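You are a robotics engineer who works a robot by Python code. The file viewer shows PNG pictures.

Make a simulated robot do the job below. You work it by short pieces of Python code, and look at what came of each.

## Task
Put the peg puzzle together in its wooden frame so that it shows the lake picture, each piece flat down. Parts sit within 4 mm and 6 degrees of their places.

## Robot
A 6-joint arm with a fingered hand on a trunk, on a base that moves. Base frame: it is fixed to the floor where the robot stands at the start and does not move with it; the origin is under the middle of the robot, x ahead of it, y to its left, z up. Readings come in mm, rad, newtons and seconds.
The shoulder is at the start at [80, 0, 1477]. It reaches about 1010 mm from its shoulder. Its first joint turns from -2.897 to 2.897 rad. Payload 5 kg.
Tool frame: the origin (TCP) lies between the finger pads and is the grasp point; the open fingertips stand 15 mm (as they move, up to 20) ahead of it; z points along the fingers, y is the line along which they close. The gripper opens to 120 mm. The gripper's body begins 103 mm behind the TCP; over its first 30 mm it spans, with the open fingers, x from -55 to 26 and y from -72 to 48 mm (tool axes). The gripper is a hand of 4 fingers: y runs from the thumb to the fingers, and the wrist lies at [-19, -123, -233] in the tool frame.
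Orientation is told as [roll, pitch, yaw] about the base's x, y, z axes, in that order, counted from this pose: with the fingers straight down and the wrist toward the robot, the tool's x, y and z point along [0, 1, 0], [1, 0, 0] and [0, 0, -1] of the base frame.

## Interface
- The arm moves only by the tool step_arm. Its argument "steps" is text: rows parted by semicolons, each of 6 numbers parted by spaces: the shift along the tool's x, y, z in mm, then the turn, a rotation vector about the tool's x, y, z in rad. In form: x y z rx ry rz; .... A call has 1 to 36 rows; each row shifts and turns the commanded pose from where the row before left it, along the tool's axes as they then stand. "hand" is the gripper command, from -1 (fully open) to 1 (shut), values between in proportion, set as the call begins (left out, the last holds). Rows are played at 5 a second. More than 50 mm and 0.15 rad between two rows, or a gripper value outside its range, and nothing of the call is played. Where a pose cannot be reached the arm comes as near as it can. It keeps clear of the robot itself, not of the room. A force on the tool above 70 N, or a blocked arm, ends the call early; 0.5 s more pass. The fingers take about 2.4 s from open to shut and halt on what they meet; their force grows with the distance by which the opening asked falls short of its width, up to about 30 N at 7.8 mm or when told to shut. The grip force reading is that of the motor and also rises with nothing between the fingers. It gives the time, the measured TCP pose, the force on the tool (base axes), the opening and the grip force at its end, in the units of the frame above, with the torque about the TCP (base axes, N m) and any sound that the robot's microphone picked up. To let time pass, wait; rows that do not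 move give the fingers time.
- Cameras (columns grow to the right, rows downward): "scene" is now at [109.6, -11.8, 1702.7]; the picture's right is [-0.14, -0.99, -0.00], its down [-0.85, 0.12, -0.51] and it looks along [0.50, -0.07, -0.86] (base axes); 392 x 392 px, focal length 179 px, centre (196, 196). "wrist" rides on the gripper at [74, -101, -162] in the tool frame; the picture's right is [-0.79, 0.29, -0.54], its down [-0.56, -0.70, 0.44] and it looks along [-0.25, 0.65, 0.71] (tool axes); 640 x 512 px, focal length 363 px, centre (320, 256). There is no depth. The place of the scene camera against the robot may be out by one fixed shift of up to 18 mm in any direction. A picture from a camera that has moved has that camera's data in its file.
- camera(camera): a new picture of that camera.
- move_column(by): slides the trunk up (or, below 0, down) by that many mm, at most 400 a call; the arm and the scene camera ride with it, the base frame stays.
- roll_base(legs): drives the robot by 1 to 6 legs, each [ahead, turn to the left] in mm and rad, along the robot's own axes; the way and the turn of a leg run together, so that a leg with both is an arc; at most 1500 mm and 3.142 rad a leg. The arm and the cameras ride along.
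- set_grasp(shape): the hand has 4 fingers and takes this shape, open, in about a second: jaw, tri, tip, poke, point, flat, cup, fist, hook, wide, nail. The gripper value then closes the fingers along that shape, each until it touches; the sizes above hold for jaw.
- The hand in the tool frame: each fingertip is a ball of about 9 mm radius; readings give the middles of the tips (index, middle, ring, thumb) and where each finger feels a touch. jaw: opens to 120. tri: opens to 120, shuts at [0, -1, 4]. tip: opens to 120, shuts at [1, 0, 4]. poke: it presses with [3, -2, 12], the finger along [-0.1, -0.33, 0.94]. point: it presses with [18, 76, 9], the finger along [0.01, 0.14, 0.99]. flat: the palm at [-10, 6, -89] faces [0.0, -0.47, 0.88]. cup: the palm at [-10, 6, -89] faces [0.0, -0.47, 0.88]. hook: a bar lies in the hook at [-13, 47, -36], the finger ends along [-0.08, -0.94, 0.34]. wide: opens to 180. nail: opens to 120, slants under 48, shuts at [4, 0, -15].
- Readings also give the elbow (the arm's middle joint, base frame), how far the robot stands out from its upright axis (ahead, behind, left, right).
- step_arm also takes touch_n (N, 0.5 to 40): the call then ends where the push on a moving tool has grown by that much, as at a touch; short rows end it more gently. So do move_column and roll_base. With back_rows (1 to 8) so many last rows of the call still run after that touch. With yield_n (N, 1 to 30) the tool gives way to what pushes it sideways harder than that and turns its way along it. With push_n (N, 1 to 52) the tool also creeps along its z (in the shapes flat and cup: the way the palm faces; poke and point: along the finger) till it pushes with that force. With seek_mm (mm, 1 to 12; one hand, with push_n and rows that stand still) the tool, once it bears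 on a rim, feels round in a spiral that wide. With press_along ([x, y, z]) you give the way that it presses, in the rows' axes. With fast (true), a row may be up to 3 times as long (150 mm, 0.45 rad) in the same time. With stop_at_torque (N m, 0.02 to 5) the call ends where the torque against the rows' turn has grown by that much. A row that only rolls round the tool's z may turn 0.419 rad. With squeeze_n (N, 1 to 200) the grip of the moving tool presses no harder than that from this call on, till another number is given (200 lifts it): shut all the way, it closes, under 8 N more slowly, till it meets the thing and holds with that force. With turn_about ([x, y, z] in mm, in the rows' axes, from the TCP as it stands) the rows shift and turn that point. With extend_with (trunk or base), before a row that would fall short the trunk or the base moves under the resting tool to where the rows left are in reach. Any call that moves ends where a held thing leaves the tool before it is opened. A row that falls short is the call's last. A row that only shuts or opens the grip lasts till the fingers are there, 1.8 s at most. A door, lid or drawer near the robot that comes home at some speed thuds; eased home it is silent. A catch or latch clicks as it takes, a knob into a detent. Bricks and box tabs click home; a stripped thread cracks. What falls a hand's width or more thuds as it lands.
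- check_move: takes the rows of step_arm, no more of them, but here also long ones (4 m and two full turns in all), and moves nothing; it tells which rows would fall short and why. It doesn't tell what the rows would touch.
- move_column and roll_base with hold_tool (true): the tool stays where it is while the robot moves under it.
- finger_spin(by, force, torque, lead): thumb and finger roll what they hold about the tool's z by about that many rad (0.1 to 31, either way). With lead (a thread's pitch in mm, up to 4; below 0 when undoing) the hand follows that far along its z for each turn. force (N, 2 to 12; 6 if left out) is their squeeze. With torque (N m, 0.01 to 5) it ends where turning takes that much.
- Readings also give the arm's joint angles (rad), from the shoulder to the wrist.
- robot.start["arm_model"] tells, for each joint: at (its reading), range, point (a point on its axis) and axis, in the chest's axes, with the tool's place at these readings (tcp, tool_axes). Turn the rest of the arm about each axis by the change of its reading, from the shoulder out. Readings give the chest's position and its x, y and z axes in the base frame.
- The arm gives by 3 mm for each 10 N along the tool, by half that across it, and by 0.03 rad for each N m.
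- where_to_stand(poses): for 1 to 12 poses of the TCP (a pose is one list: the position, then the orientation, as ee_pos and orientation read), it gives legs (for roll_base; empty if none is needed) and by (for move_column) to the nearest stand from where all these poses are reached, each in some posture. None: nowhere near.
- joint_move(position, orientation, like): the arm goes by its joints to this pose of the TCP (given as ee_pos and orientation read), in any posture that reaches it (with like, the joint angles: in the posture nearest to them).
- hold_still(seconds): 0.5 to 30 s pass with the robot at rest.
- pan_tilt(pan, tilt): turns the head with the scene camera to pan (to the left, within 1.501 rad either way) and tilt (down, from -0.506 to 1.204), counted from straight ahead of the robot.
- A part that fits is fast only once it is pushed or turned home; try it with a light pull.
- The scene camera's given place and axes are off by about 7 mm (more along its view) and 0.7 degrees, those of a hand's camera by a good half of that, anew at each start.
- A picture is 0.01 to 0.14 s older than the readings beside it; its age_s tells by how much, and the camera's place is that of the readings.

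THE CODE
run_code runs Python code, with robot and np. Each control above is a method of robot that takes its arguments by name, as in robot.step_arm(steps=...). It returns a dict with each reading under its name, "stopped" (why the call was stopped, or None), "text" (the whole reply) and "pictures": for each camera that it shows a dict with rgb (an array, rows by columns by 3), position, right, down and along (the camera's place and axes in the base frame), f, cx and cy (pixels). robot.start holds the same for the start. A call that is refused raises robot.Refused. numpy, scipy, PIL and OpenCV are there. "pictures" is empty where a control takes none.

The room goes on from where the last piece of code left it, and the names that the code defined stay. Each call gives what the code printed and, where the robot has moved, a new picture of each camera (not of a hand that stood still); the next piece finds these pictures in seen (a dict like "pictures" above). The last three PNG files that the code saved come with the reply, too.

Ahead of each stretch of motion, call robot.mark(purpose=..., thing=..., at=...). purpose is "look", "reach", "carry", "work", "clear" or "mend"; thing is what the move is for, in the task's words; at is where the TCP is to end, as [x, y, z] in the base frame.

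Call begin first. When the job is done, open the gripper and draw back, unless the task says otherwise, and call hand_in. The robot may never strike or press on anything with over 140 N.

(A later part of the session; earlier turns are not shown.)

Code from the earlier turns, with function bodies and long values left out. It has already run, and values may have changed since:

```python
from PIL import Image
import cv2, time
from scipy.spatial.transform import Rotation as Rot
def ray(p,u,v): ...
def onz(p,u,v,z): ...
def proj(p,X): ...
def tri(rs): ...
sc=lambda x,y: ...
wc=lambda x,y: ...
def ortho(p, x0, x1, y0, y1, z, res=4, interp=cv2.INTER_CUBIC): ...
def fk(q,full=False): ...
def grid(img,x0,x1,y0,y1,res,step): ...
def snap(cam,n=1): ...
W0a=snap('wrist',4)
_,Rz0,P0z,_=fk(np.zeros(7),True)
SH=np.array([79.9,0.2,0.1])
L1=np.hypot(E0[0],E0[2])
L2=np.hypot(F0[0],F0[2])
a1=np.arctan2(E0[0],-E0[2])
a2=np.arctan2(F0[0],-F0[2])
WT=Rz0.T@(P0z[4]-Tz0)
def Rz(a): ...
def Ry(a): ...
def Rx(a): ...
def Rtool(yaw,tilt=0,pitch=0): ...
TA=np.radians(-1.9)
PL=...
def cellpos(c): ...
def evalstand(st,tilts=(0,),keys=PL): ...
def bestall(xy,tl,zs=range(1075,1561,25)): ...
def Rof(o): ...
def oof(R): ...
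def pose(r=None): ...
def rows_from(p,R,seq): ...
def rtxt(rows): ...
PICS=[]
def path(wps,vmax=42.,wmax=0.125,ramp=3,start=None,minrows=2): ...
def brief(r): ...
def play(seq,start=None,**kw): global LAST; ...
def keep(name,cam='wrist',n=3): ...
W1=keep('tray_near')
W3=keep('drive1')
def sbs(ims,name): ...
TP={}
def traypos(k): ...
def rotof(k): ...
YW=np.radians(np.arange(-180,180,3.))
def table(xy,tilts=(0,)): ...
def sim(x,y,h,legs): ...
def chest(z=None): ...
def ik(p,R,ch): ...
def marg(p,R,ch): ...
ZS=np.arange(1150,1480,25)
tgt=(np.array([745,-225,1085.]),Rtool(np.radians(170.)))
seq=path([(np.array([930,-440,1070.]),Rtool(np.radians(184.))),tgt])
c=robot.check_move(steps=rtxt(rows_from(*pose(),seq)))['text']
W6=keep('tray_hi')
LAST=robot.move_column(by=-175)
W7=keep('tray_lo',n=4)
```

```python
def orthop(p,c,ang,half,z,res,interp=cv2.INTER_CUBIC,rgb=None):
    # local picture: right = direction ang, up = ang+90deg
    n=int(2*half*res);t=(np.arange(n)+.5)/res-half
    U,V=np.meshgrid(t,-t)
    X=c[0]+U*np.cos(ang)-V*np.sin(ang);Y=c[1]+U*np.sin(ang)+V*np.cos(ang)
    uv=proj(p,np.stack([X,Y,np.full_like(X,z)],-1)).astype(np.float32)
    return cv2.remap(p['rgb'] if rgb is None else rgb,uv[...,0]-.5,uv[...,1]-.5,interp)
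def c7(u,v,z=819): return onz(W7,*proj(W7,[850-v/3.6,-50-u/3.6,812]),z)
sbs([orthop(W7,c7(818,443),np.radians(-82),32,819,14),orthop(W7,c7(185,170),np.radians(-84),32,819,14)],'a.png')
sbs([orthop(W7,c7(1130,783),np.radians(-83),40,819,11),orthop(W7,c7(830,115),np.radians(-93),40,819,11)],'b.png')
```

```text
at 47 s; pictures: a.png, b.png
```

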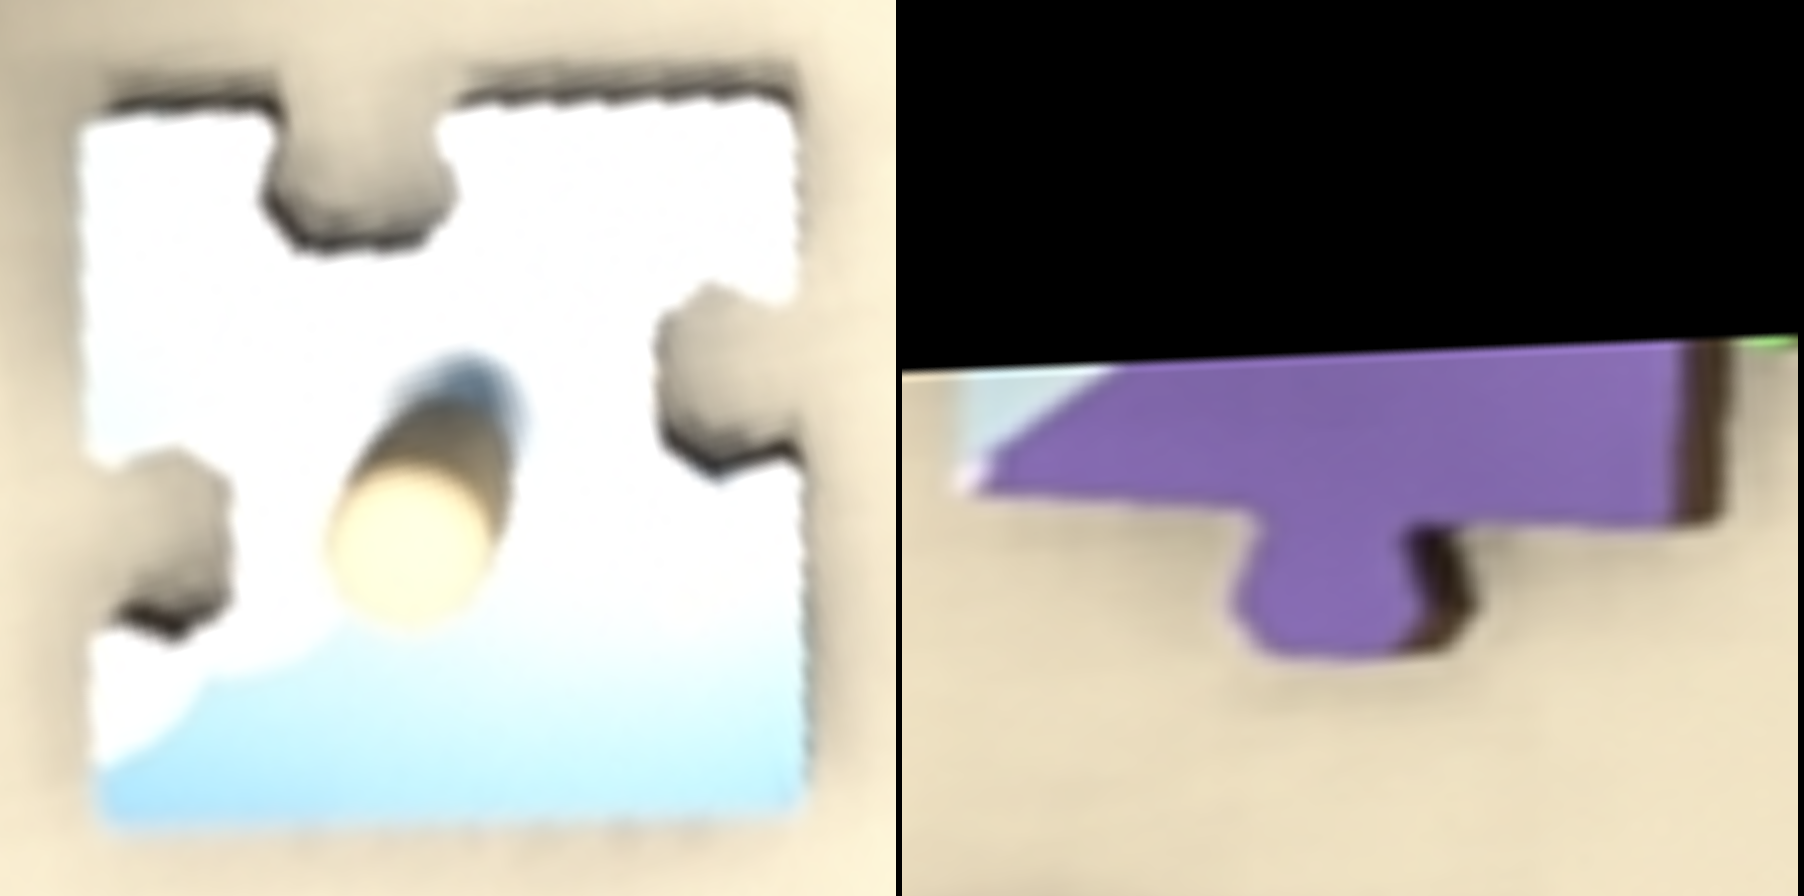

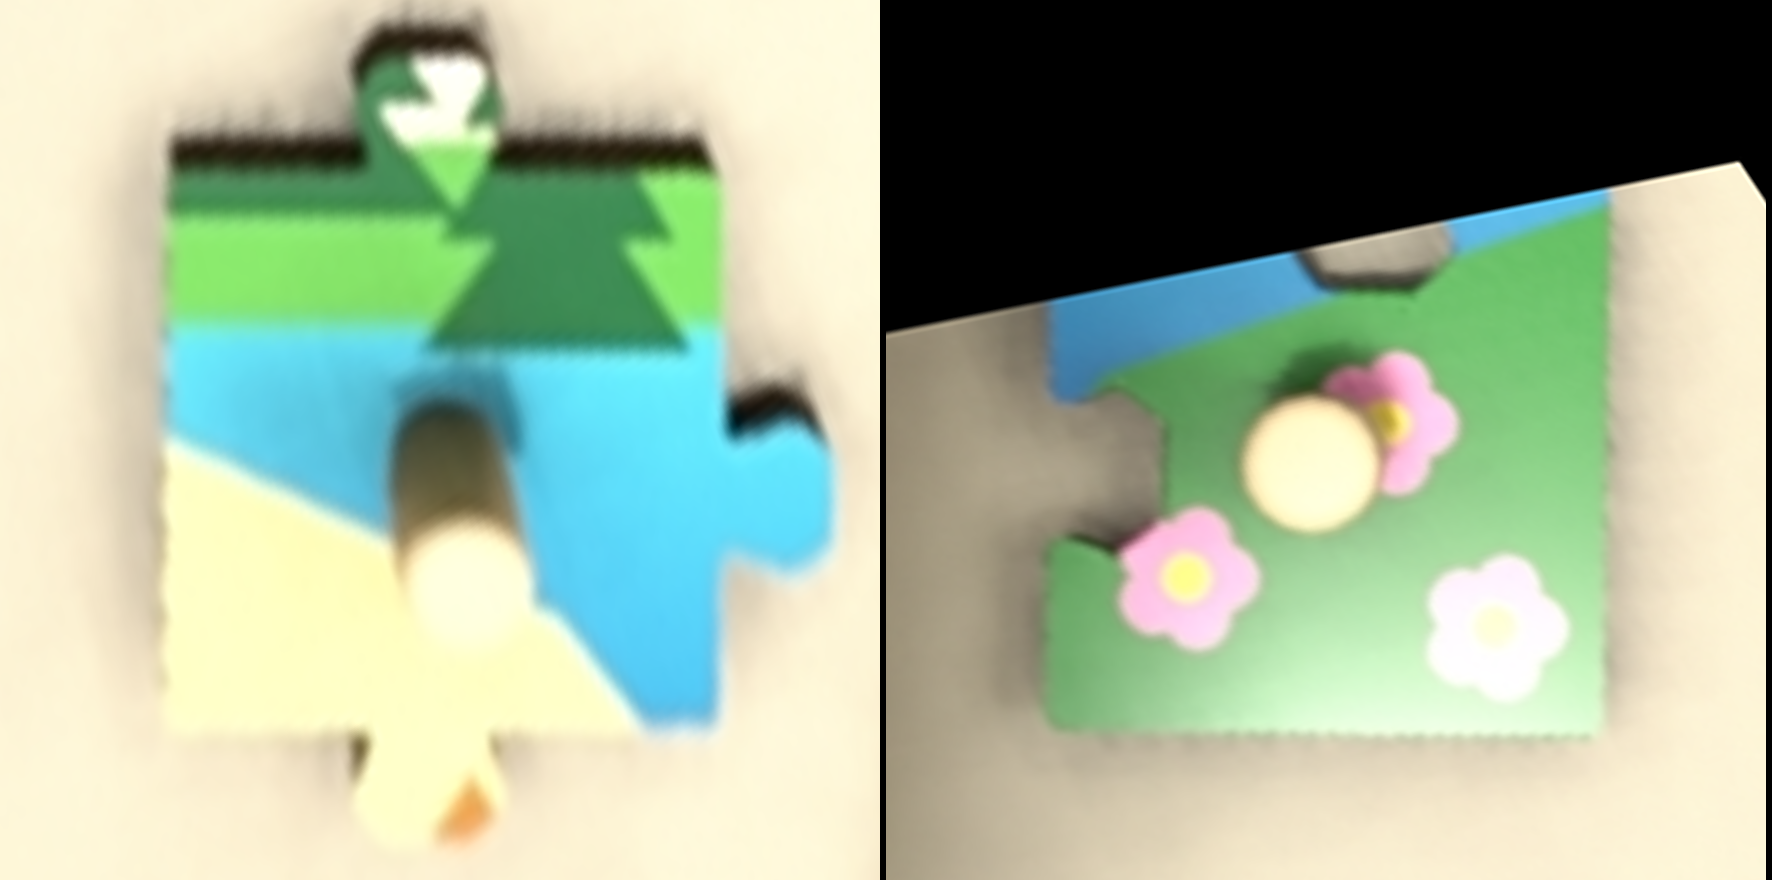

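```python
from scipy.special import ndtr
from scipy.optimize import least_squares
from scipy.ndimage import map_coordinates
GP=dict(h=25.1,t=5.5,tn=5.35,th=6.85,tdh=6.,te=4.2,td=10.,sn=5.9,sh=7.3,sdh=6.,se=4.5,sd=10.,pegr=6.,pegh=18.,sig=0.85)
SIDES=[np.array(v,float) for v in ((1,0),(0,1),(-1,0),(0,-1))]  # right, up, left, down
def nb(c,i):
    d=[(0,1),(-1,0),(0,-1),(1,0)][i];n=(c[0]+d[0],c[1]+d[1])
    return n if 0<=n[0]<4 and 0<=n[1]<5 else None
def ekey(c,i): return tuple(sorted([c,nb(c,i)]))
OFF={}
def segs(c,G=None,off=None):
    """segments (p0,p1,side,kind) counter-clockwise; offsets are along +v for vertical edges, +u for horizontal"""
    G=G or GP;h=G['h'];out=[];tab=(c[0]+c[1])%2==0
    for i,n in enumerate(SIDES):
        t=np.array([-n[1],n[0]])
        if nb(c,i) is None: out.append((h*n-h*t,h*n+h*t,i,'s'));continue
        o=(off[i] if off is not None and i in off else OFF.get(ekey(c,i),0.))*t.sum()
        k='t' if tab else 's';sg=1 if tab else -1
        pr=[(-h,0),(o-G[k+'n'],0),(o-G[k+'h'],sg*G[k+'dh']),(o-G[k+'e'],sg*G[k+'d']),(o+G[k+'e'],sg*G[k+'d']),(o+G[k+'h'],sg*G[k+'dh']),(o+G[k+'n'],0),(h,0)]
        P=[t*a+n*(h+b) for a,b in pr]
        for j in range(7): out.append((P[j],P[j+1],i,'s' if j in(0,6) else 'k'))
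    return out
def layout(c,step=1.2,mg=1.3,G=None,off=None):
    idx=[];fr=[]
    for j,(a,b,i,k) in enumerate(segs(c,G,off)):
        L=np.linalg.norm(b-a);n=max(1,int((L-2*mg)/step)+1)
        for f in (np.linspace(mg/L,1-mg/L,n) if n>1 else [.5]): idx.append(j);fr.append(f)
    return np.array(idx),np.array(fr)
def samples(c,lay,G=None,off=None):
    S=segs(c,G,off);A=np.array([x[0] for x in S]);B=np.array([x[1] for x in S]);idx,fr=lay
    T=(B-A);T/=np.linalg.norm(T,axis=1)[:,None]
    return A[idx]+(B-A)[idx]*fr[:,None],np.c_[T[idx,1],-T[idx,0]],np.array([x[2] for x in S])[idx],np.array([x[3]=='k' for x in S])[idx]
def poly(c,G=None): return np.array([x[0] for x in segs(c,G)])
def place3(P,N,x):
    """x: X,Y,Z(top),theta[,rx,ry tilt about world axes]"""
    R=Rz(x[3])
    if len(x)>4: R=Rot.from_rotvec([x[4],x[5],0]).as_matrix()@R
    return P@R[:,:2].T+np.array(x[:3]),(N@R[:,:2].T if N is not None else None)
DARK=np.array([48,36,28.])
def fimg(p):
    if 'f32' not in p: p['f32']=p['rgb'].astype(np.float32)
    return p['f32']
def edge_meas(p,X,N,t,R=1.5,m=2.6,wfix=None,dark=DARK):
    uv=proj(p,X);T=np.cross([0,0,1.],N)
    ti=proj(p,X+T*.1)-uv;ti/=np.linalg.norm(ti,axis=1)[:,None];ni=np.c_[ti[:,1],-ti[:,0]]
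    k=((proj(p,X+N*.1)-uv)*ni).sum(1)*10;ni*=np.sign(k)[:,None];k=np.abs(k)
    w=np.maximum(0,((proj(p,X-np.outer(np.zeros(len(X))+t,[0,0,1.]))-uv)*ni).sum(1))
    if wfix is not None: w=np.where(np.isnan(wfix),w,wfix*k)
    wide=w>3.5
    hi=np.where(wide,np.minimum(w-1.2,R+m),w+R+m-.6)
    f=np.linspace(0,1,22);s_=-(R+m-.6)+(hi+R+m-.6)[:,None]*f
    I=0
    for dt in(-.6,0,.6):
        q=uv[:,None]+ni[:,None]*s_[...,None]+ti[:,None]*dt-.5
        I=I+cv2.remap(fimg(p),q[...,0].astype(np.float32),q[...,1].astype(np.float32),cv2.INTER_CUBIC,borderMode=cv2.BORDER_REPLICATE)/3
    E=np.arange(-R,R+.01,.125);sg=GP['sig']
    z=s_[:,None,:]-E[None,:,None]
    A=1-ndtr(z/sg);B=np.where(wide[:,None,None],1-A,ndtr((z-w[:,None,None])/sg));D=1-A-B
    Y=I[:,None]-D[...,None]*dark
    aa=(A*A).sum(-1)+1e-6;bb=(B*B).sum(-1)+1e-6;ab=(A*B).sum(-1);ay=(A[...,None]*Y).sum(2);by=(B[...,None]*Y).sum(2);det=(aa*bb-ab*ab)[...,None]
    ca=(bb[...,None]*ay-ab[...,None]*by)/det;cb=(aa[...,None]*by-ab[...,None]*ay)/det
    sse=(Y*Y).sum((2,3))-(ca*ay).sum(-1)-(cb*by).sum(-1)
    j=sse.argmin(1);jj=np.clip(j,1,len(E)-2);n=np.arange(len(j))
    y0,y1,y2=sse[n,jj-1],sse[n,jj],sse[n,jj+1];cur=np.maximum(y0-2*y1+y2,1e-6)
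    e=E[jj]+np.clip(.5*(y0-y2)/cur,-1,1)*.125
    var=(np.maximum(y1,0)/66+9)*8/(cur/.125**2/2)
    ok=(j>0)&(j<len(E)-1)&(uv[:,0]>4)&(uv[:,0]<p['rgb'].shape[1]-4)&(uv[:,1]>4)&(uv[:,1]<p['rgb'].shape[0]-4)
    ok&=~(wide&(cb[n,jj].mean(1)>0.8*ca[n,jj].mean(1)+10))
    return dict(uv=uv+ni*e[:,None],ni=ni,sd=np.sqrt(var+.12**2),ok=ok,e=e,k=k,w=w,top=ca[n,jj],sse=y1)
HANDPOLY=np.array([(640,190),(560,170),(500,147),(455,145),(425,165),(400,195),(368,225),(345,255),(322,285),(311,305),(316,320),(330,326),(345,316),(360,302),(358,325),(350,354),(325,356),(300,354),(284,368),(281,390),(294,412),(345,430),(375,445),(410,438),(470,412),(520,378),(545,400),(600,470),(640,512)])
def handmask(p):
    if 'hand' not in p:
        M=np.zeros((512,640),np.uint8);cv2.fillPoly(M,[HANDPOLY.astype(np.int32)],1)
        if p.get('wide'): cv2.fillPoly(M,[np.array([(325,230),(420,160),(420,440),(300,512),(240,512),(250,450),(340,340)],np.int32)],1)
        p['hand']=M
    return p['hand']
def pegmask(p,xs,M=None,pad=1.5):
    M=np.zeros(p['rgb'].shape[:2],np.uint8) if M is None else M
    a=np.linspace(0,2*np.pi,16);r_=GP['pegr']+pad
    for x in xs:
        Q=np.array([[x[0]+r_*np.cos(t),x[1]+r_*np.sin(t),x[2]+z] for t in a for z in(0,GP['pegh']+pad)])
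        if ((Q-p['position'])@p['along']).min()<20: continue
        cv2.fillConvexPoly(M,cv2.convexHull(np.clip(proj(p,Q),-2000,2000).astype(np.int32)),1)
    return M
def masked(M,uv):
    u=np.clip(uv[:,0].astype(int),0,M.shape[1]-1);v=np.clip(uv[:,1].astype(int),0,M.shape[0]-1)
    return (M[v,u]>0)|(uv[:,0]<4)|(uv[:,0]>M.shape[1]-4)|(uv[:,1]<4)|(uv[:,1]>M.shape[0]-4)
def gradimg(p):
    if 'g' not in p:
        I=cv2.GaussianBlur(fimg(p),(0,0),.7);p['g']=(cv2.Sobel(I,cv2.CV_32F,1,0)/8,cv2.Sobel(I,cv2.CV_32F,0,1)/8)
    return p['g']
def edge_score(p,X,N,M,t):
    """X: (...,n,3) ; mean signed/unsigned gradient over the visible points"""
    uv=proj(p,X);T=np.cross([0,0,1.],N);ti=proj(p,X+T*.1)-uv;ti/=np.linalg.norm(ti,axis=-1,keepdims=True);ni=np.stack([ti[...,1],-ti[...,0]],-1)
    ni*=np.sign(((proj(p,X+N*.1)-uv)*ni).sum(-1))[...,None]
    w=((proj(p,X-np.array([0,0,t]))-uv)*ni).sum(-1)
    gx,gy=gradimg(p);sh=uv.shape[:-1];q=uv.reshape(-1,2)
    u=np.clip(np.round(q[:,0]-.5).astype(int),0,gx.shape[1]-1);v=np.clip(np.round(q[:,1]-.5).astype(int),0,gx.shape[0]-1)
    n2=ni.reshape(-1,2);g=gx[v,u]*n2[:,:1]+gy[v,u]*n2[:,1:]
    sc_=np.where(w.ravel()>1,np.maximum(-g.mean(1),0),np.linalg.norm(g,axis=1)/1.7)
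    vis=~masked(M,q)
    return (np.sqrt(np.minimum(sc_,40))*vis).reshape(sh),vis.reshape(sh)
def coarse(p,c,x,M,rng=8,arng=4,step=.8,only=None):
    P,N,si,kn=samples(c,layout(c,2.))
    if only=='body': s_=~kn&(np.abs(P).min(1)>13);P,N=P[s_],N[s_]
    d=np.arange(-rng,rng+.01,step);DX=np.stack(np.meshgrid(d,d,[0.],indexing='ij'),-1).reshape(-1,1,3);best=(-1,x)
    for a in np.radians(np.arange(-arng,arng+.01,1.5)):
        xx=np.array(x,float);xx[3]+=a;X,NN=place3(P,N,xx)
        sc_,vis=edge_score(p,X+DX,NN,M,GP['t']);v=sc_.sum(1)/(vis.sum(1)+8);i=v.argmax()
        if v[i]>best[0]: xx[:3]+=DX[i,0];best=(v[i],xx,vis[i].mean())
    return best
CELL={v[0]:k for k,v in PL.items()}
TH0=np.pi/2+TA
XT={c:np.array([*onz(W1,*proj(W1,TP[k]),818)[:2],818,TH0-rotof(k)]) for c,k in CELL.items()}
W0a['wide']=True
VIEWS=[W0a,W1,W3,W6,W7];XV=[]
for p in VIEWS:
    d={}
    for c,x in XT.items():
        uv=proj(p,x[:3])
        if not(0<uv[0]<640 and 0<uv[1]<512) or masked(handmask(p),uv[None])[0]: continue
        b=coarse(p,c,x,handmask(p),rng=16 if p is not W1 else 4,step=1.,only='body',arng=3)
        if b[2]>.6: d[c]=b[1]
    XV.append(d);print(np.round(np.array([d[c]-XT[c] for c in d])[:,[0,1,3]].T,2))
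```

```text
[[ 3.    3.    1.    3.    2.    2.    1.    1.    2.  ]
 [-2.   -2.   -2.   -1.   -1.   -3.   -2.   -1.    0.  ]
 [ 0.    0.   -0.03  0.    0.03 -0.03  0.    0.   -0.03]]
[[ 2.    0.    1.    0.    1.    1.    1.    1.    1.    0.    0.    0.    0.    0.    1.    0.   -1.    0.    0.    0.  ]
 [-1.   -1.    0.   -1.    1.    1.    0.   -1.    1.    0.    0.    1.    1.    0.    0.    1.    0.    0.    1.    1.  ]
 [-0.03  0.    0.    0.    0.    0.    0.   -0.03  0.    0.   -0.03  0.    0.    0.   -0.03  0.    0.    0.    0.    0.03]]
[[ 2.    2.    2.    3.    2.    2.    2.    2.  ]
 [10.   10.   11.   10.   11.   10.   10.    9.  ]
 [-0.03 -0.03  0.   -0.03  0.    0.    0.03  0.  ]]
[[16.   16.   16.   16.   16.   16.   15.   15.   15.   14.   15.   15.   13.   14.   14.   14.  ]
 [ 6.    8.    7.    6.    4.    9.    7.    6.    5.    6.    6.    5.    8.    7.    6.    6.  ]
 [-0.05  0.    0.03  0.05 -0.03  0.03 -0.03  0.    0.    0.   -0.03  0.    0.03  0.    0.    0.03]]
[[-15.    16.    16.    16.    16.    16.    16.    16.    16.    16.    16.    16.  ]
 [  7.     5.     4.     3.     4.     4.     4.     4.     4.     4.     4.     3.  ]
 [ -0.05   0.03   0.    -0.03   0.     0.    -0.05  -0.03   0.03   0.     0.03   0.  ]]
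at 47 s; pictures: none, as the robot has not moved
```

```python
def fitpose(p,c,x,M,iters=(2.,1.2,1.),only=None,dof=(0,1,3),off=None,prior=None,ret=False):
    x=np.array(x,float);P,N,si,kn=samples(c,layout(c,off=off),off=off)
    if only=='body': s_=~kn&(np.abs(P).min(1)>13);P,N=P[s_],N[s_]
    dof=list(dof)
    for R in iters:
        X,NN=place3(P,N,x);m=edge_meas(p,X,NN,GP['t'],R=R);ok=m['ok']&~masked(M,m['uv'])&(m['sd']<.6)
        if ok.sum()<8: return None
        def res(d):
            xx=x.copy();xx[dof]+=d
            return ((proj(p,place3(P[ok],None,xx)[0])-m['uv'][ok])*m['ni'][ok]).sum(1)/m['sd'][ok]
        o=least_squares(res,np.zeros(len(dof)),loss='soft_l1',x_scale=[1 if i<3 else .03 for i in dof]);x[dof]+=o.x
    if ret: return x,ok.sum(),np.sqrt(np.mean(np.minimum((o.fun*m['sd'][ok])**2,1))),np.sqrt(np.diag(np.linalg.pinv(o.jac.T@o.jac))),m['uv'][ok]
    return x
for vi,sh in ((3,(16,6)),(4,(20,4))):
    p=VIEWS[vi];d={}
    for c,x in XT.items():
        x=x+[*sh,0,0];uv=proj(p,x[:3])
        if not(0<uv[0]<640 and 0<uv[1]<512) or masked(handmask(p),uv[None])[0]: continue
        b=coarse(p,c,x,handmask(p),rng=5,step=.7,only='body',arng=3)
        if b[2]>.45: d[c]=b[1]
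    XV[vi]=d;print(np.round(np.array([d[c]-XT[c] for c in d])[:,[0,1,3]].T,2))
MV=[]
for p,d in zip(VIEWS,XV):
    M=pegmask(p,d.values(),handmask(p).copy());MV.append(M)
    for c in d:
        x=fitpose(p,c,d[c],M,only='body')
        if x is not None: d[c]=x
oo=np.arange(-9,9.01,.5);SC={}
for c in XT:
    for i in range(4):
        if nb(c,i) is None: continue
        tot=np.zeros(len(oo));cnt=np.zeros(len(oo))
        for p,d,M in zip(VIEWS,XV,MV):
            if c not in d: continue
            for j,o in enumerate(oo):
                P,N,si,kn=samples(c,layout(c,1.,.6,off={i:o}),off={i:o});s_=kn&(si==i)
                X,NN=place3(P[s_],N[s_],d[c]);a,v=edge_score(p,X,NN,M,GP['t']);tot[j]+=a.sum();cnt[j]+=v.sum()
        SC[c,i]=tot/(cnt+4)
for c in sorted(XT):
    for i in(0,3):
        if nb(c,i) is None: continue
        a,b=SC[c,i],SC[nb(c,i),(i+2)%4];OFF[ekey(c,i)]=oo[(a+b).argmax()]
        print(c,nb(c,i),oo[a.argmax()],oo[b.argmax()],OFF[ekey(c,i)],end=' | ')
    print()
```

```text
[[18.   18.   16.6  18.   16.6  15.9  14.5  14.5  14.5  13.8  15.2  14.5  13.1  14.5  13.8  13.8 ]
 [ 6.6   5.2   8.    7.3   5.2   3.8   5.9   5.9   5.2   5.2   5.9   4.5   8.    6.6   6.6   5.9 ]
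 [ 0.    0.    0.    0.    0.03 -0.03 -0.03  0.    0.    0.03 -0.03  0.03  0.03  0.    0.    0.03]]
[[17.8  17.8  17.1  16.4  16.4  16.4  16.4  17.1  17.1  17.1  17.8  17.8 ]
 [ 3.9   4.6   3.2   4.6   3.9   4.6   3.2   3.9   3.9   3.9   3.9   3.2 ]
 [-0.03  0.03 -0.03  0.    0.    0.   -0.05  0.    0.    0.    0.03  0.03]]
(0, 0) (0, 1) -6.0 -5.0 -5.0 | (0, 0) (1, 0) 5.0 4.5 5.0 | 
(0, 1) (0, 2) 6.0 5.0 5.5 | (0, 1) (1, 1) 5.5 5.5 5.5 | 
(0, 2) (0, 3) -2.0 -2.5 -2.5 | (0, 2) (1, 2) -4.5 -3.5 -3.5 | 
(0, 3) (0, 4) -3.0 -3.0 -3.0 | (0, 3) (1, 3) -1.0 -3.0 -1.0 | 
(0, 4) (1, 4) -4.5 -2.5 -3.0 | 
(1, 0) (1, 1) 0.5 0.5 0.5 | (1, 0) (2, 0) -1.5 -1.5 -1.5 | 
(1, 1) (1, 2) 6.0 5.5 5.5 | (1, 1) (2, 1) 2.0 2.0 2.0 | 
(1, 2) (1, 3) -1.5 -1.0 -1.0 | (1, 2) (2, 2) 1.5 2.0 1.5 | 
(1, 3) (1, 4) 4.5 4.5 4.5 | (1, 3) (2, 3) -5.0 -0.5 -5.0 | 
(1, 4) (2, 4) 6.0 1.0 6.0 | 
(2, 0) (2, 1) -4.5 -3.5 -4.5 | (2, 0) (3, 0) -1.0 -1.0 -1.0 | 
(2, 1) (2, 2) 4.5 4.5 4.5 | (2, 1) (3, 1) -2.5 -3.0 -3.0 | 
(2, 2) (2, 3) 0.0 1.0 0.5 | (2, 2) (3, 2) -1.5 -2.0 -2.0 | 
(2, 3) (2, 4) 5.5 4.5 5.5 | (2, 3) (3, 3) 0.0 -0.5 -0.5 | 
(2, 4) (3, 4) 3.0 3.5 3.0 | 
(3, 0) (3, 1) 5.0 5.0 5.0 | 
(3, 1) (3, 2) -0.5 -1.0 -0.5 | 
(3, 2) (3, 3) 0.0 -1.0 0.0 | 
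(3, 3) (3, 4) -2.0 -1.5 -2.0 |
at 47 s; pictures: none, as the robot has not moved
```

```python
def camR(p): return np.array([p['right'],p['down'],p['along']]).T
A=[];B=[]
for p in PICS:
    if p['cam']=='wrist':
        t,R=p['ee'];A.append(R.T@(p['position']-t));B.append(R.T@camR(p));print(p['name'],A[-1],Rot.from_matrix(B[-1]@B[0].T).as_rotvec()*1000)
TC0=np.mean(A,0);RC0=Rot.from_matrix(B).mean().as_matrix();print(TC0,RC0)
```

```text
tray_near [  74.626  -99.179 -161.749] [0. 0. 0.]
base_look [  73.718  -99.906 -159.695] [-0.971  1.527 -1.653]
drive1 [  73.279 -102.26  -160.559] [-0.666  1.097 -2.707]
drive2 [  73.777 -102.199 -162.562] [ 0.581  1.224 -1.737]
drive3 [  72.886 -102.381 -162.586] [2.499 0.799 1.293]
tray_hi [  72.052 -100.833 -161.285] [-2.454 -0.344  0.022]
tray_lo [  74.774 -102.905 -160.257] [-2.659 -0.203 -1.856]
[  73.587 -101.38  -161.242] [[-0.789 -0.56  -0.252]
 [ 0.289 -0.7    0.653]
 [-0.542  0.442  0.714]]
at 47 s; pictures: none, as the robot has not moved
```

```python
from scipy.sparse import lil_matrix
CAL=np.zeros(6)   # camera mount correction: shift (camera axes), turn (camera axes)
def corr(p,cal=None,dv=None,grp=None):
    cal=CAL if cal is None else cal
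    R=camR(p) if 'R0' not in p else p['R0'];t=np.array(p['position'],float) if 't0' not in p else p['t0']
    U,_,Vt=np.linalg.svd(R);R=U@Vt
    if dv is not None: cal=cal+dv
    t=t+R@cal[:3];R=R@Rot.from_rotvec(cal[3:]).as_matrix()
    if grp is not None:
        G=Rz(grp[2]);c=np.array([630,-230,0.]);t=G@(t-c)+c+[grp[0],grp[1],0];R=G@R
    q=dict(p);q.update(position=t,right=R[:,0],down=R[:,1],along=R[:,2],R0=p.get('R0',camR(p)),t0=p.get('t0',np.array(p['position'],float)))
    return q
for p in VIEWS: fimg(p);gradimg(p);handmask(p)
cells=sorted(XT);ekeys=sorted(OFF);gkeys=['h','tn','th','tdh','te','td','sn','sh','sdh','se','sd']
GRP=[0,0,1,None,None]
LAY={c:layout(c) for c in cells}
def unpack(v,nv):
    i=0;cal=v[:6];z=v[6];gr=v[7:13].reshape(2,3);G=dict(GP);G.update(zip(gkeys,v[13:24]));i=24
    of=dict(zip(ekeys,v[i:i+31]));i+=31;xs=v[i:i+60].reshape(20,3);i+=60
    return cal,z,gr,G,of,{c:np.array([x[0],x[1],z,x[2]]) for c,x in zip(cells,xs)},v[i:].reshape(nv,6)
def gather(views,poses,R=1.5):
    obs=[]
    for vi,(p,d) in enumerate(zip(views,poses)):
        M=pegmask(p,d.values(),handmask(p).copy())
        for c,x in d.items():
            P,N,si,kn=samples(c,LAY[c]);X,NN=place3(P,N,x)
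            if ((X-p['position'])@p['along']).min()<50: continue
            m=edge_meas(p,X,NN,GP['t'],R=R);ok=m['ok']&~masked(M,m['uv'])&(m['sd']<.5)
            if ok.sum()>10: obs.append((vi,c,ok,m['uv'][ok],m['ni'][ok],m['sd'][ok]))
    return obs
def ba(v,obs,raw,grp,sv=(.3,.0005)):
    nv=len(raw)
    def res(v):
        cal,z,gr,G,of,xs,dv=unpack(v,nv)
        vs=[corr(p,cal,dv[i],None if grp[i] is None else gr[grp[i]]) for i,p in enumerate(raw)]
        W={c:place3(samples(c,LAY[c],G,{i:of[ekey(c,i)] for i in range(4) if nb(c,i)})[0],None,xs[c])[0] for c in cells}
        r=[((proj(vs[vi],W[c][ok])-uv)*ni).sum(1)/(sd*2) for vi,c,ok,uv,ni,sd in obs]
        r=np.concatenate(r);r=np.sign(r)*np.sqrt(2*(np.sqrt(1+4*r*r)-1))/2
        return np.r_[r,cal/([3]*3+[.005]*3),(gr/[10,10,.01]).ravel(),(dv/([sv[0]]*3+[sv[1]]*3)).ravel()]
    xs=np.r_[[1]*3,[.003]*3,1,[1,1,.003]*2,[1]*42,[1,1,.03]*20,([1]*3+[.003]*3)*nv]
    return least_squares(res,v,x_scale=xs,max_nfev=8)
v=np.r_[CAL,818,[17,5,0,15,-5,0],[GP[k] for k in gkeys],[OFF[k] for k in ekeys],np.array([(XT[c]+[17,5,0,0])[[0,1,3]] for c in cells]).ravel(),np.zeros(30)]
obs=gather(VIEWS,XV);t0=time.time()
def report(o,nv):
    cal,z,gr,G,of,xs,dv=unpack(o.x,nv);sd=np.sqrt(np.diag(np.linalg.pinv(o.jac.T@o.jac)))
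    print('n',len(o.fun),'rms',np.sqrt(np.mean(o.fun**2)),'cal',cal*[1,1,1,1e3,1e3,1e3],'sd',sd[:7]*[1,1,1,1e3,1e3,1e3,1],'z',z,'grp',gr.ravel());print({k:round(float(G[k]),2) for k in gkeys});print(dv*[1,1,1,1e3,1e3,1e3])
    return cal,z,gr,G,of,xs,dv
for it in range(3):
    o=ba(v,obs,VIEWS,GRP);v=o.x;cal,z,gr,G,of,xs,dv=report(o,5);GP.update({k:G[k] for k in gkeys});OFF.update(of)
    VC=[corr(p,cal,dv[i],None if GRP[i] is None else gr[GRP[i]]) for i,p in enumerate(VIEWS)]
    obs=gather(VC,[xs]*5,R=1.5);print(time.time()-t0)
def overlay(p,items,box,scale,name=None):
    x0,y0,x1,y1=box;I=cv2.resize(p['rgb'][y0:y1,x0:x1],None,fx=scale,fy=scale,interpolation=cv2.INTER_CUBIC)
    for Q,col in items:
        if ((Q-p['position'])@p['along']).min()<20: continue
        cv2.polylines(I,[np.round(((proj(p,Q)-[x0,y0])*scale-.5)*16).astype(np.int32)],True,col,1,cv2.LINE_AA,4)
    if name: Image.fromarray(I).save(name)
    return I
def outl(c,x): return place3(poly(c),None,x)[0]
overlay(VC[4],[(outl(c,xs[c]),(255,0,0)) for c in cells],(0,30,400,512),3,'a.png');overlay(VC[1],[(outl(c,xs[c]),(255,0,0)) for c in cells],(0,60,400,440),3.5,'b.png');
```

```text
n 8871 rms 0.5799985921464738 cal [ 0.068 -1.664  1.05   4.796  0.116  3.24 ] sd [2.433 2.263 2.606 1.239 1.043 1.619 3.071] z 814.9234733851658 grp [ 2.381  1.246  0.     1.904 -1.119  0.   ]
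{'h': 25.79, 'tn': 5.2, 'th': 7.0, 'tdh': 6.09, 'te': 4.49, 'td': 10.36, 'sn': 5.85, 'sh': 7.16, 'sdh': 6.63, 'se': 4.45, 'sd': 10.24}
[[ 0.014  0.033  0.073  0.492  0.46  -0.149]
 [ 0.208 -0.225 -0.36   0.362  0.739  0.044]
 [ 0.021 -0.019 -0.028  0.533 -0.007  0.408]
 [-0.52   0.215 -0.003 -0.561 -1.13  -0.9  ]
 [ 0.278 -0.02   0.328 -0.778 -0.063  0.629]]
24.66227126121521
n 10133 rms 0.5709017305886408 cal [ 0.16  -1.885  1.285  5.267  0.161  2.721] sd [2.432 2.257 2.604 1.228 1.026 1.603 3.067] z 814.6353997346553 grp [ 1.217  1.17   0.     0.92  -0.374 -0.001]
{'h': 25.85, 'tn': 5.15, 'th': 7.1, 'tdh': 6.22, 'te': 4.47, 'td': 10.4, 'sn': 5.89, 'sh': 7.17, 'sdh': 6.66, 'se': 4.45, 'sd': 10.22}
[[ 0.07   0.035  0.069  0.59   0.582 -0.404]
 [ 0.157 -0.237 -0.358  0.024  0.64   0.091]
 [ 0.089 -0.072 -0.117  0.883  0.232  0.531]
 [-0.739  0.34   0.004 -0.284 -0.848 -0.907]
 [ 0.425 -0.085  0.415 -1.161 -0.607  0.715]]
49.695672273635864
n 10141 rms 0.573034907148212 cal [ 0.157 -1.866  1.272  5.306  0.188  2.713] sd [2.432 2.257 2.604 1.228 1.026 1.603 3.067] z 814.634403729758 grp [ 1.207  1.172  0.     0.941 -0.38  -0.001]
{'h': 25.85, 'tn': 5.1, 'th': 7.15, 'tdh': 6.26, 'te': 4.39, 'td': 10.4, 'sn': 5.89, 'sh': 7.17, 'sdh': 6.66, 'se': 4.45, 'sd': 10.22}
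[[ 0.066  0.037  0.072  0.595  0.606 -0.38 ]
 [ 0.16  -0.237 -0.36   0.027  0.636  0.062]
 [ 0.09  -0.074 -0.12   0.856  0.26   0.494]
 [-0.74   0.344 -0.001 -0.27  -0.862 -0.892]
 [ 0.425 -0.089  0.421 -1.156 -0.639  0.743]]
70.61777949333191
at 47 s; pictures: a.png, b.png
```

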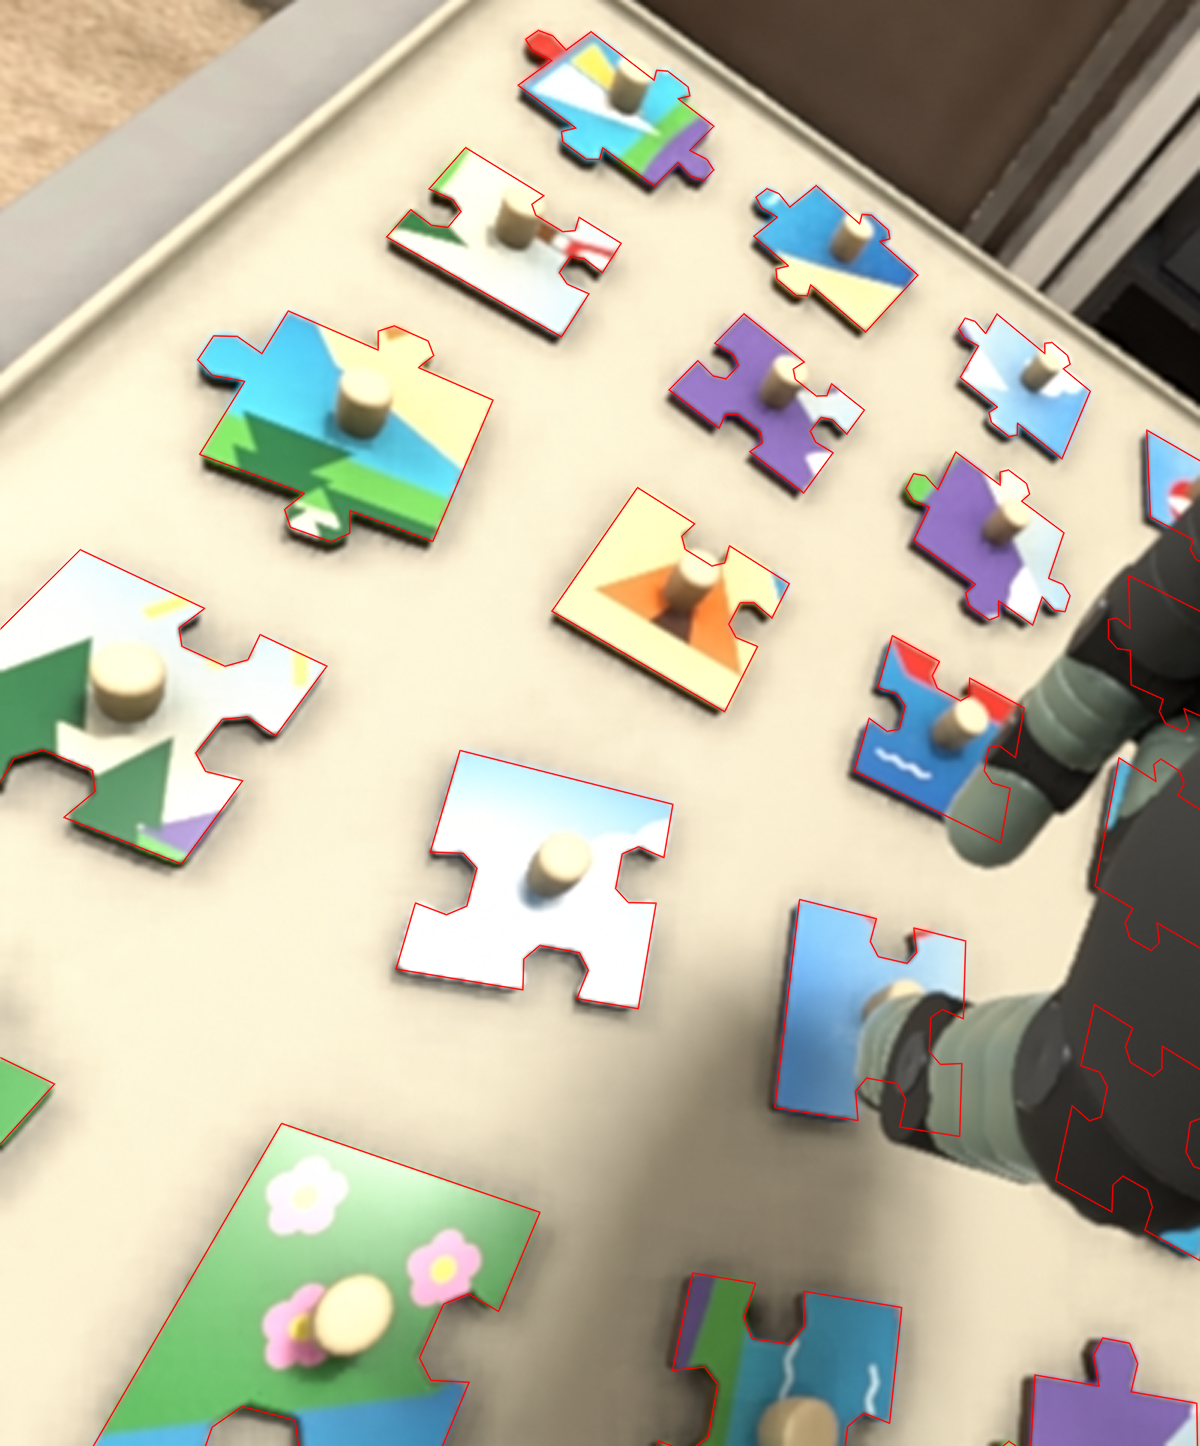

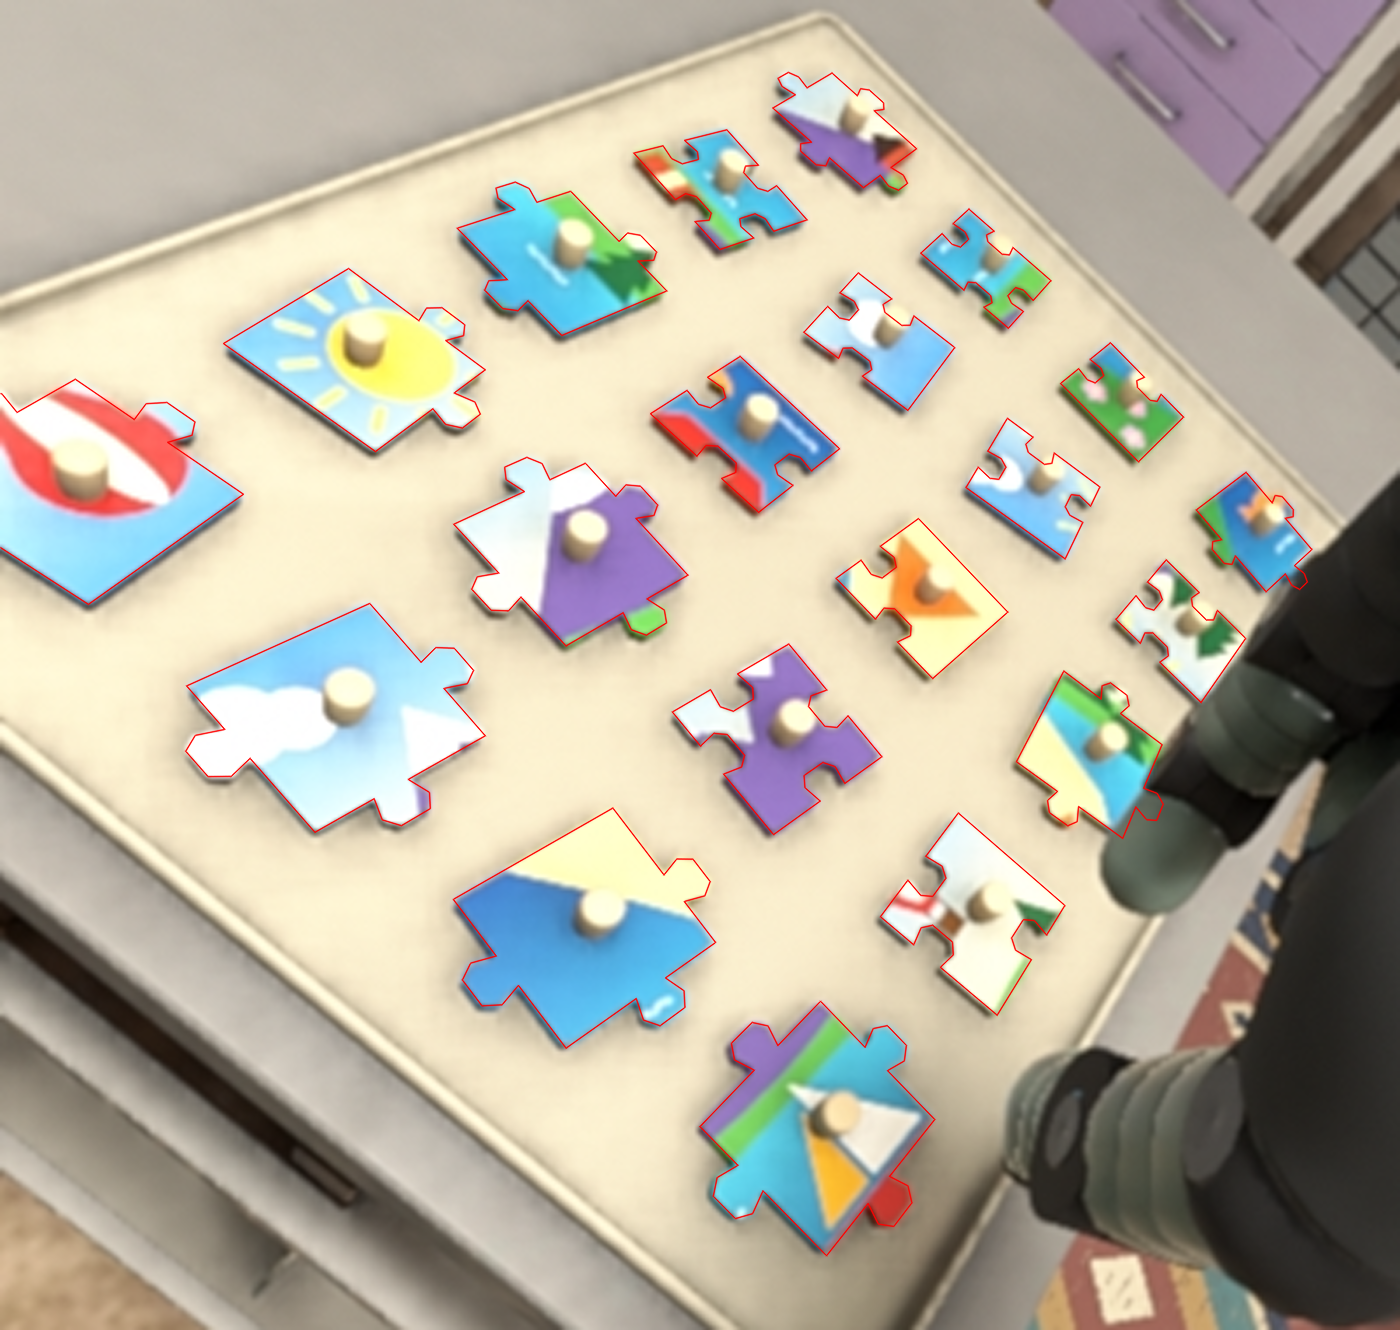

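```python
CAL=cal.copy();XT={c:xs[c].copy() for c in cells};ZT=z
def toolpose(p):
    R=p.get('R0',camR(p));t=p.get('t0',np.array(p['position'],float));U,_,Vt=np.linalg.svd(R@RC0.T);Rt=U@Vt
    return t-Rt@TC0,Rt
def circ(c,r_,n=40): a=np.linspace(0,2*np.pi,n);return np.c_[c[0]+r_*np.cos(a),c[1]+r_*np.sin(a),np.full(n,c[2])]
def ball(p,c,r_=9):
    d=c-p['position'];d/=np.linalg.norm(d);a=np.cross(d,[0,0,1]);a/=np.linalg.norm(a);b=np.cross(d,a);t=np.linspace(0,2*np.pi,40)
    return c+r_*(np.outer(np.cos(t),a)+np.outer(np.sin(t),b))
p=VC[4];tp,tR=toolpose(p)
ft=np.mean([[[1.3,22.1,4.4],[-0.8,-25.5,4.2]],[[1.3,24.3,5.1],[0,-25.5,3.0]],np.array(LAST['fingertips'])[[0,3]]],0);print(ft,LAST['fingertips'])
it=[(circ(XT[c][:3]+[0,0,h],6),(255,0,0)) for c in cells for h in(0,16)]+[(ball(p,tp+tR@f),(0,255,0)) for f in ft]
sbs([overlay(p,it,(190,190,370,420),5),overlay(p,it,(10,130,150,300),6)],'a.png')
def bestyaw(c,zc=None,tilt=0.,xt=None):
    ch=chest(zc);x=XT[c] if xt is None else xt;rot=(TH0-x[3]+np.pi)%(2*np.pi)-np.pi;Y=np.radians(np.arange(0,360,2.))
    a=marg(np.r_[x[:2],830],Rtool(Y,tilt),ch);b=np.minimum(marg(cellpos(c),Rtool(Y+rot,tilt),ch),marg(cellpos(c)+[0,0,35],Rtool(Y+rot,tilt),ch))
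    return Y,a,b,rot
Y,a,b,rot=bestyaw((0,0));m=np.minimum(a,b);print(np.degrees(rot),[(round(np.degrees(y)),round(u,2),round(w,2)) for y,u,w in zip(Y,a,b) if min(u,w)>.1])
print({k:round(float(x),2) for k,x in OFF.items()})
```

```text
[[  1.3    23.567   4.867]
 [ -0.267 -25.5     3.4  ]] [[1.3, 24.3, 5.1], [-11.3, -4.3, -55.1], [-32.8, -9.0, -66.4], [0.0, -25.5, 3.0]]
82.568380875417 [(110, np.float64(0.1), np.float64(0.32)), (112, np.float64(0.12), np.float64(0.31)), (114, np.float64(0.14), np.float64(0.29)), (116, np.float64(0.15), np.float64(0.28)), (118, np.float64(0.17), np.float64(0.27)), (120, np.float64(0.19), np.float64(0.26)), (122, np.float64(0.2), np.float64(0.25)), (124, np.float64(0.22), np.float64(0.23)), (126, np.float64(0.23), np.float64(0.22)), (128, np.float64(0.25), np.float64(0.21)), (130, np.float64(0.26), np.float64(0.2)), (132, np.float64(0.27), np.float64(0.19)), (134, np.float64(0.28), np.float64(0.17)), (136, np.float64(0.29), np.float64(0.16)), (138, np.float64(0.3), np.float64(0.15)), (140, np.float64(0.31), np.float64(0.14)), (142, np.float64(0.32), np.float64(0.13)), (144, np.float64(0.33), np.float64(0.12)), (146, np.float64(0.34), np.float64(0.11))]
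{((0, 0), (0, 1)): -5.53, ((0, 0), (1, 0)): 5.21, ((0, 1), (0, 2)): 5.41, ((0, 1), (1, 1)): 5.86, ((0, 2), (0, 3)): -2.22, ((0, 2), (1, 2)): -3.94, ((0, 3), (0, 4)): -2.98, ((0, 3), (1, 3)): -1.82, ((0, 4), (1, 4)): -2.66, ((1, 0), (1, 1)): 0.09, ((1, 0), (2, 0)): -1.43, ((1, 1), (1, 2)): 5.55, ((1, 1), (2, 1)): 2.38, ((1, 2), (1, 3)): -1.16, ((1, 2), (2, 2)): 1.29, ((1, 3), (1, 4)): 5.41, ((1, 3), (2, 3)): -4.95, ((1, 4), (2, 4)): 5.19, ((2, 0), (2, 1)): -4.19, ((2, 0), (3, 0)): -1.01, ((2, 1), (2, 2)): 5.32, ((2, 1), (3, 1)): -2.26, ((2, 2), (2, 3)): 0.7, ((2, 2), (3, 2)): -2.07, ((2, 3), (2, 4)): 4.48, ((2, 3), (3, 3)): -0.33, ((2, 4), (3, 4)): 3.94, ((3, 0), (3, 1)): 5.04, ((3, 1), (3, 2)): -1.03, ((3, 2), (3, 3)): -0.23, ((3, 3), (3, 4)): -1.93}
at 47 s; pictures: a.png
```

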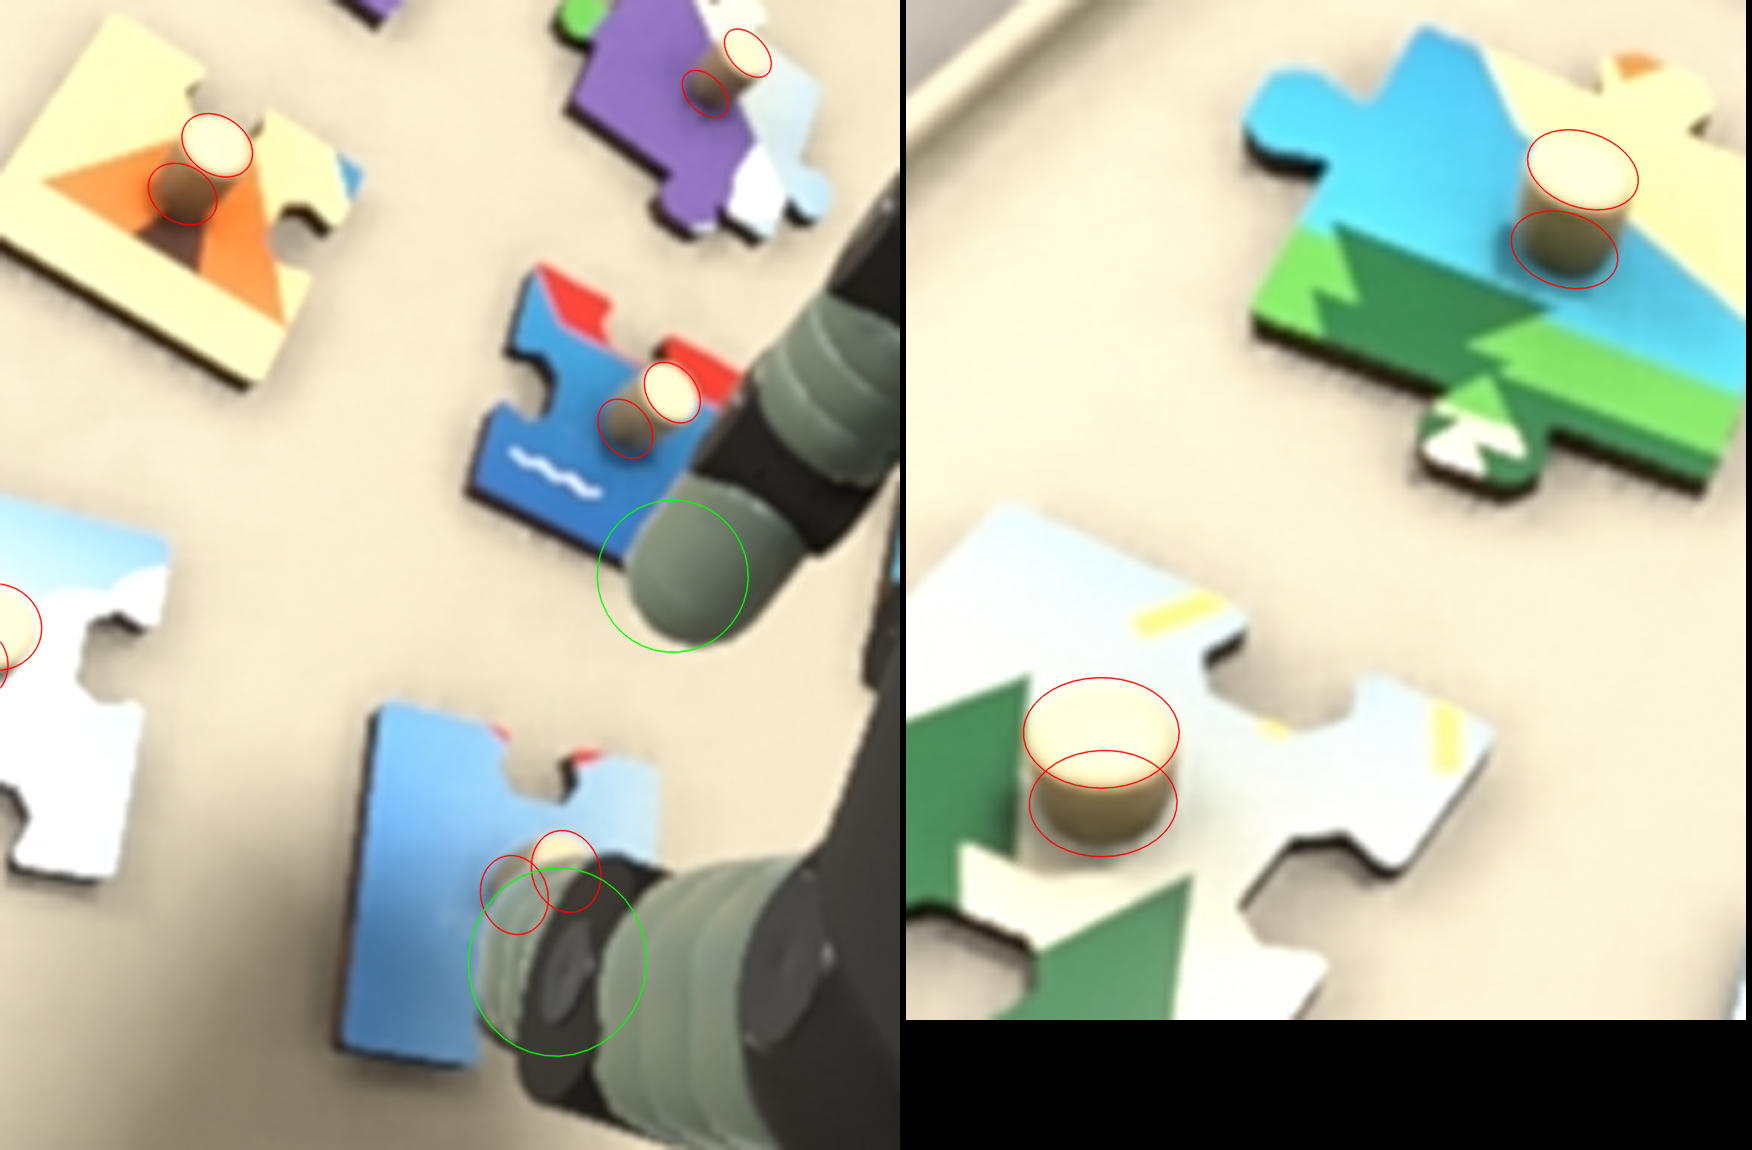

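```python
GP['pegh']=16.
def now():
    return toolpose(LAST['pictures']['wrist'] if LAST.get('pictures') else robot.camera(camera='wrist')['pictures']['wrist'])
def err(tgt):
    p,R=now();return np.r_[p-tgt[0],Rot.from_matrix(R@tgt[1].T).as_rotvec()*1000]
def go(wps,tail=0,start=None,check=True,pk={},**kw):
    st=start or now();seq=path(wps,start=st,**pk);seq+=[seq[-1]]*tail
    if check:
        c=robot.check_move(steps=rtxt(rows_from(*st,seq)))['text']
        assert c.startswith('every'),c
    play(seq,start=st,**kw);print('rows',len(seq),'err',err(wps[-1]),'lean',LAST['chest axes'][2][:2])
def view(name,n=4):
    p=keep(name,n=n);fimg(p);gradimg(p);handmask(p);return corr(p)
c=(0,0);YAW=np.radians(126.)
tgt=(np.r_[XT[c][:2],ZT+43],Rtool(YAW))
go([(np.r_[XT[c][:2]*.8+now()[0][:2]*.2,ZT+58],Rtool(YAW+.12)),tgt])
V=view('hover00')
overlay(V,[(outl(k,XT[k]),(255,0,0)) for k in cells],(0,60,420,512),3,'a.png');
```

```text
t 50.1 pos [548.5, -89.9, 856.9] ori [0.003, 0.003, 2.2] F [0.6, -0.7, 0.0] open 28.9 grip 0.1 stopped None q [0.005, 0.796, 0.0, 1.012, -0.508, -1.395, 0.888] chestz 1304.0
rows 10 err [-0.129  1.021 -2.17  -3.155  2.165  1.233] lean [0.0005, 0.0116]
at 50 s; pictures: scene, wrist, a.png
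```

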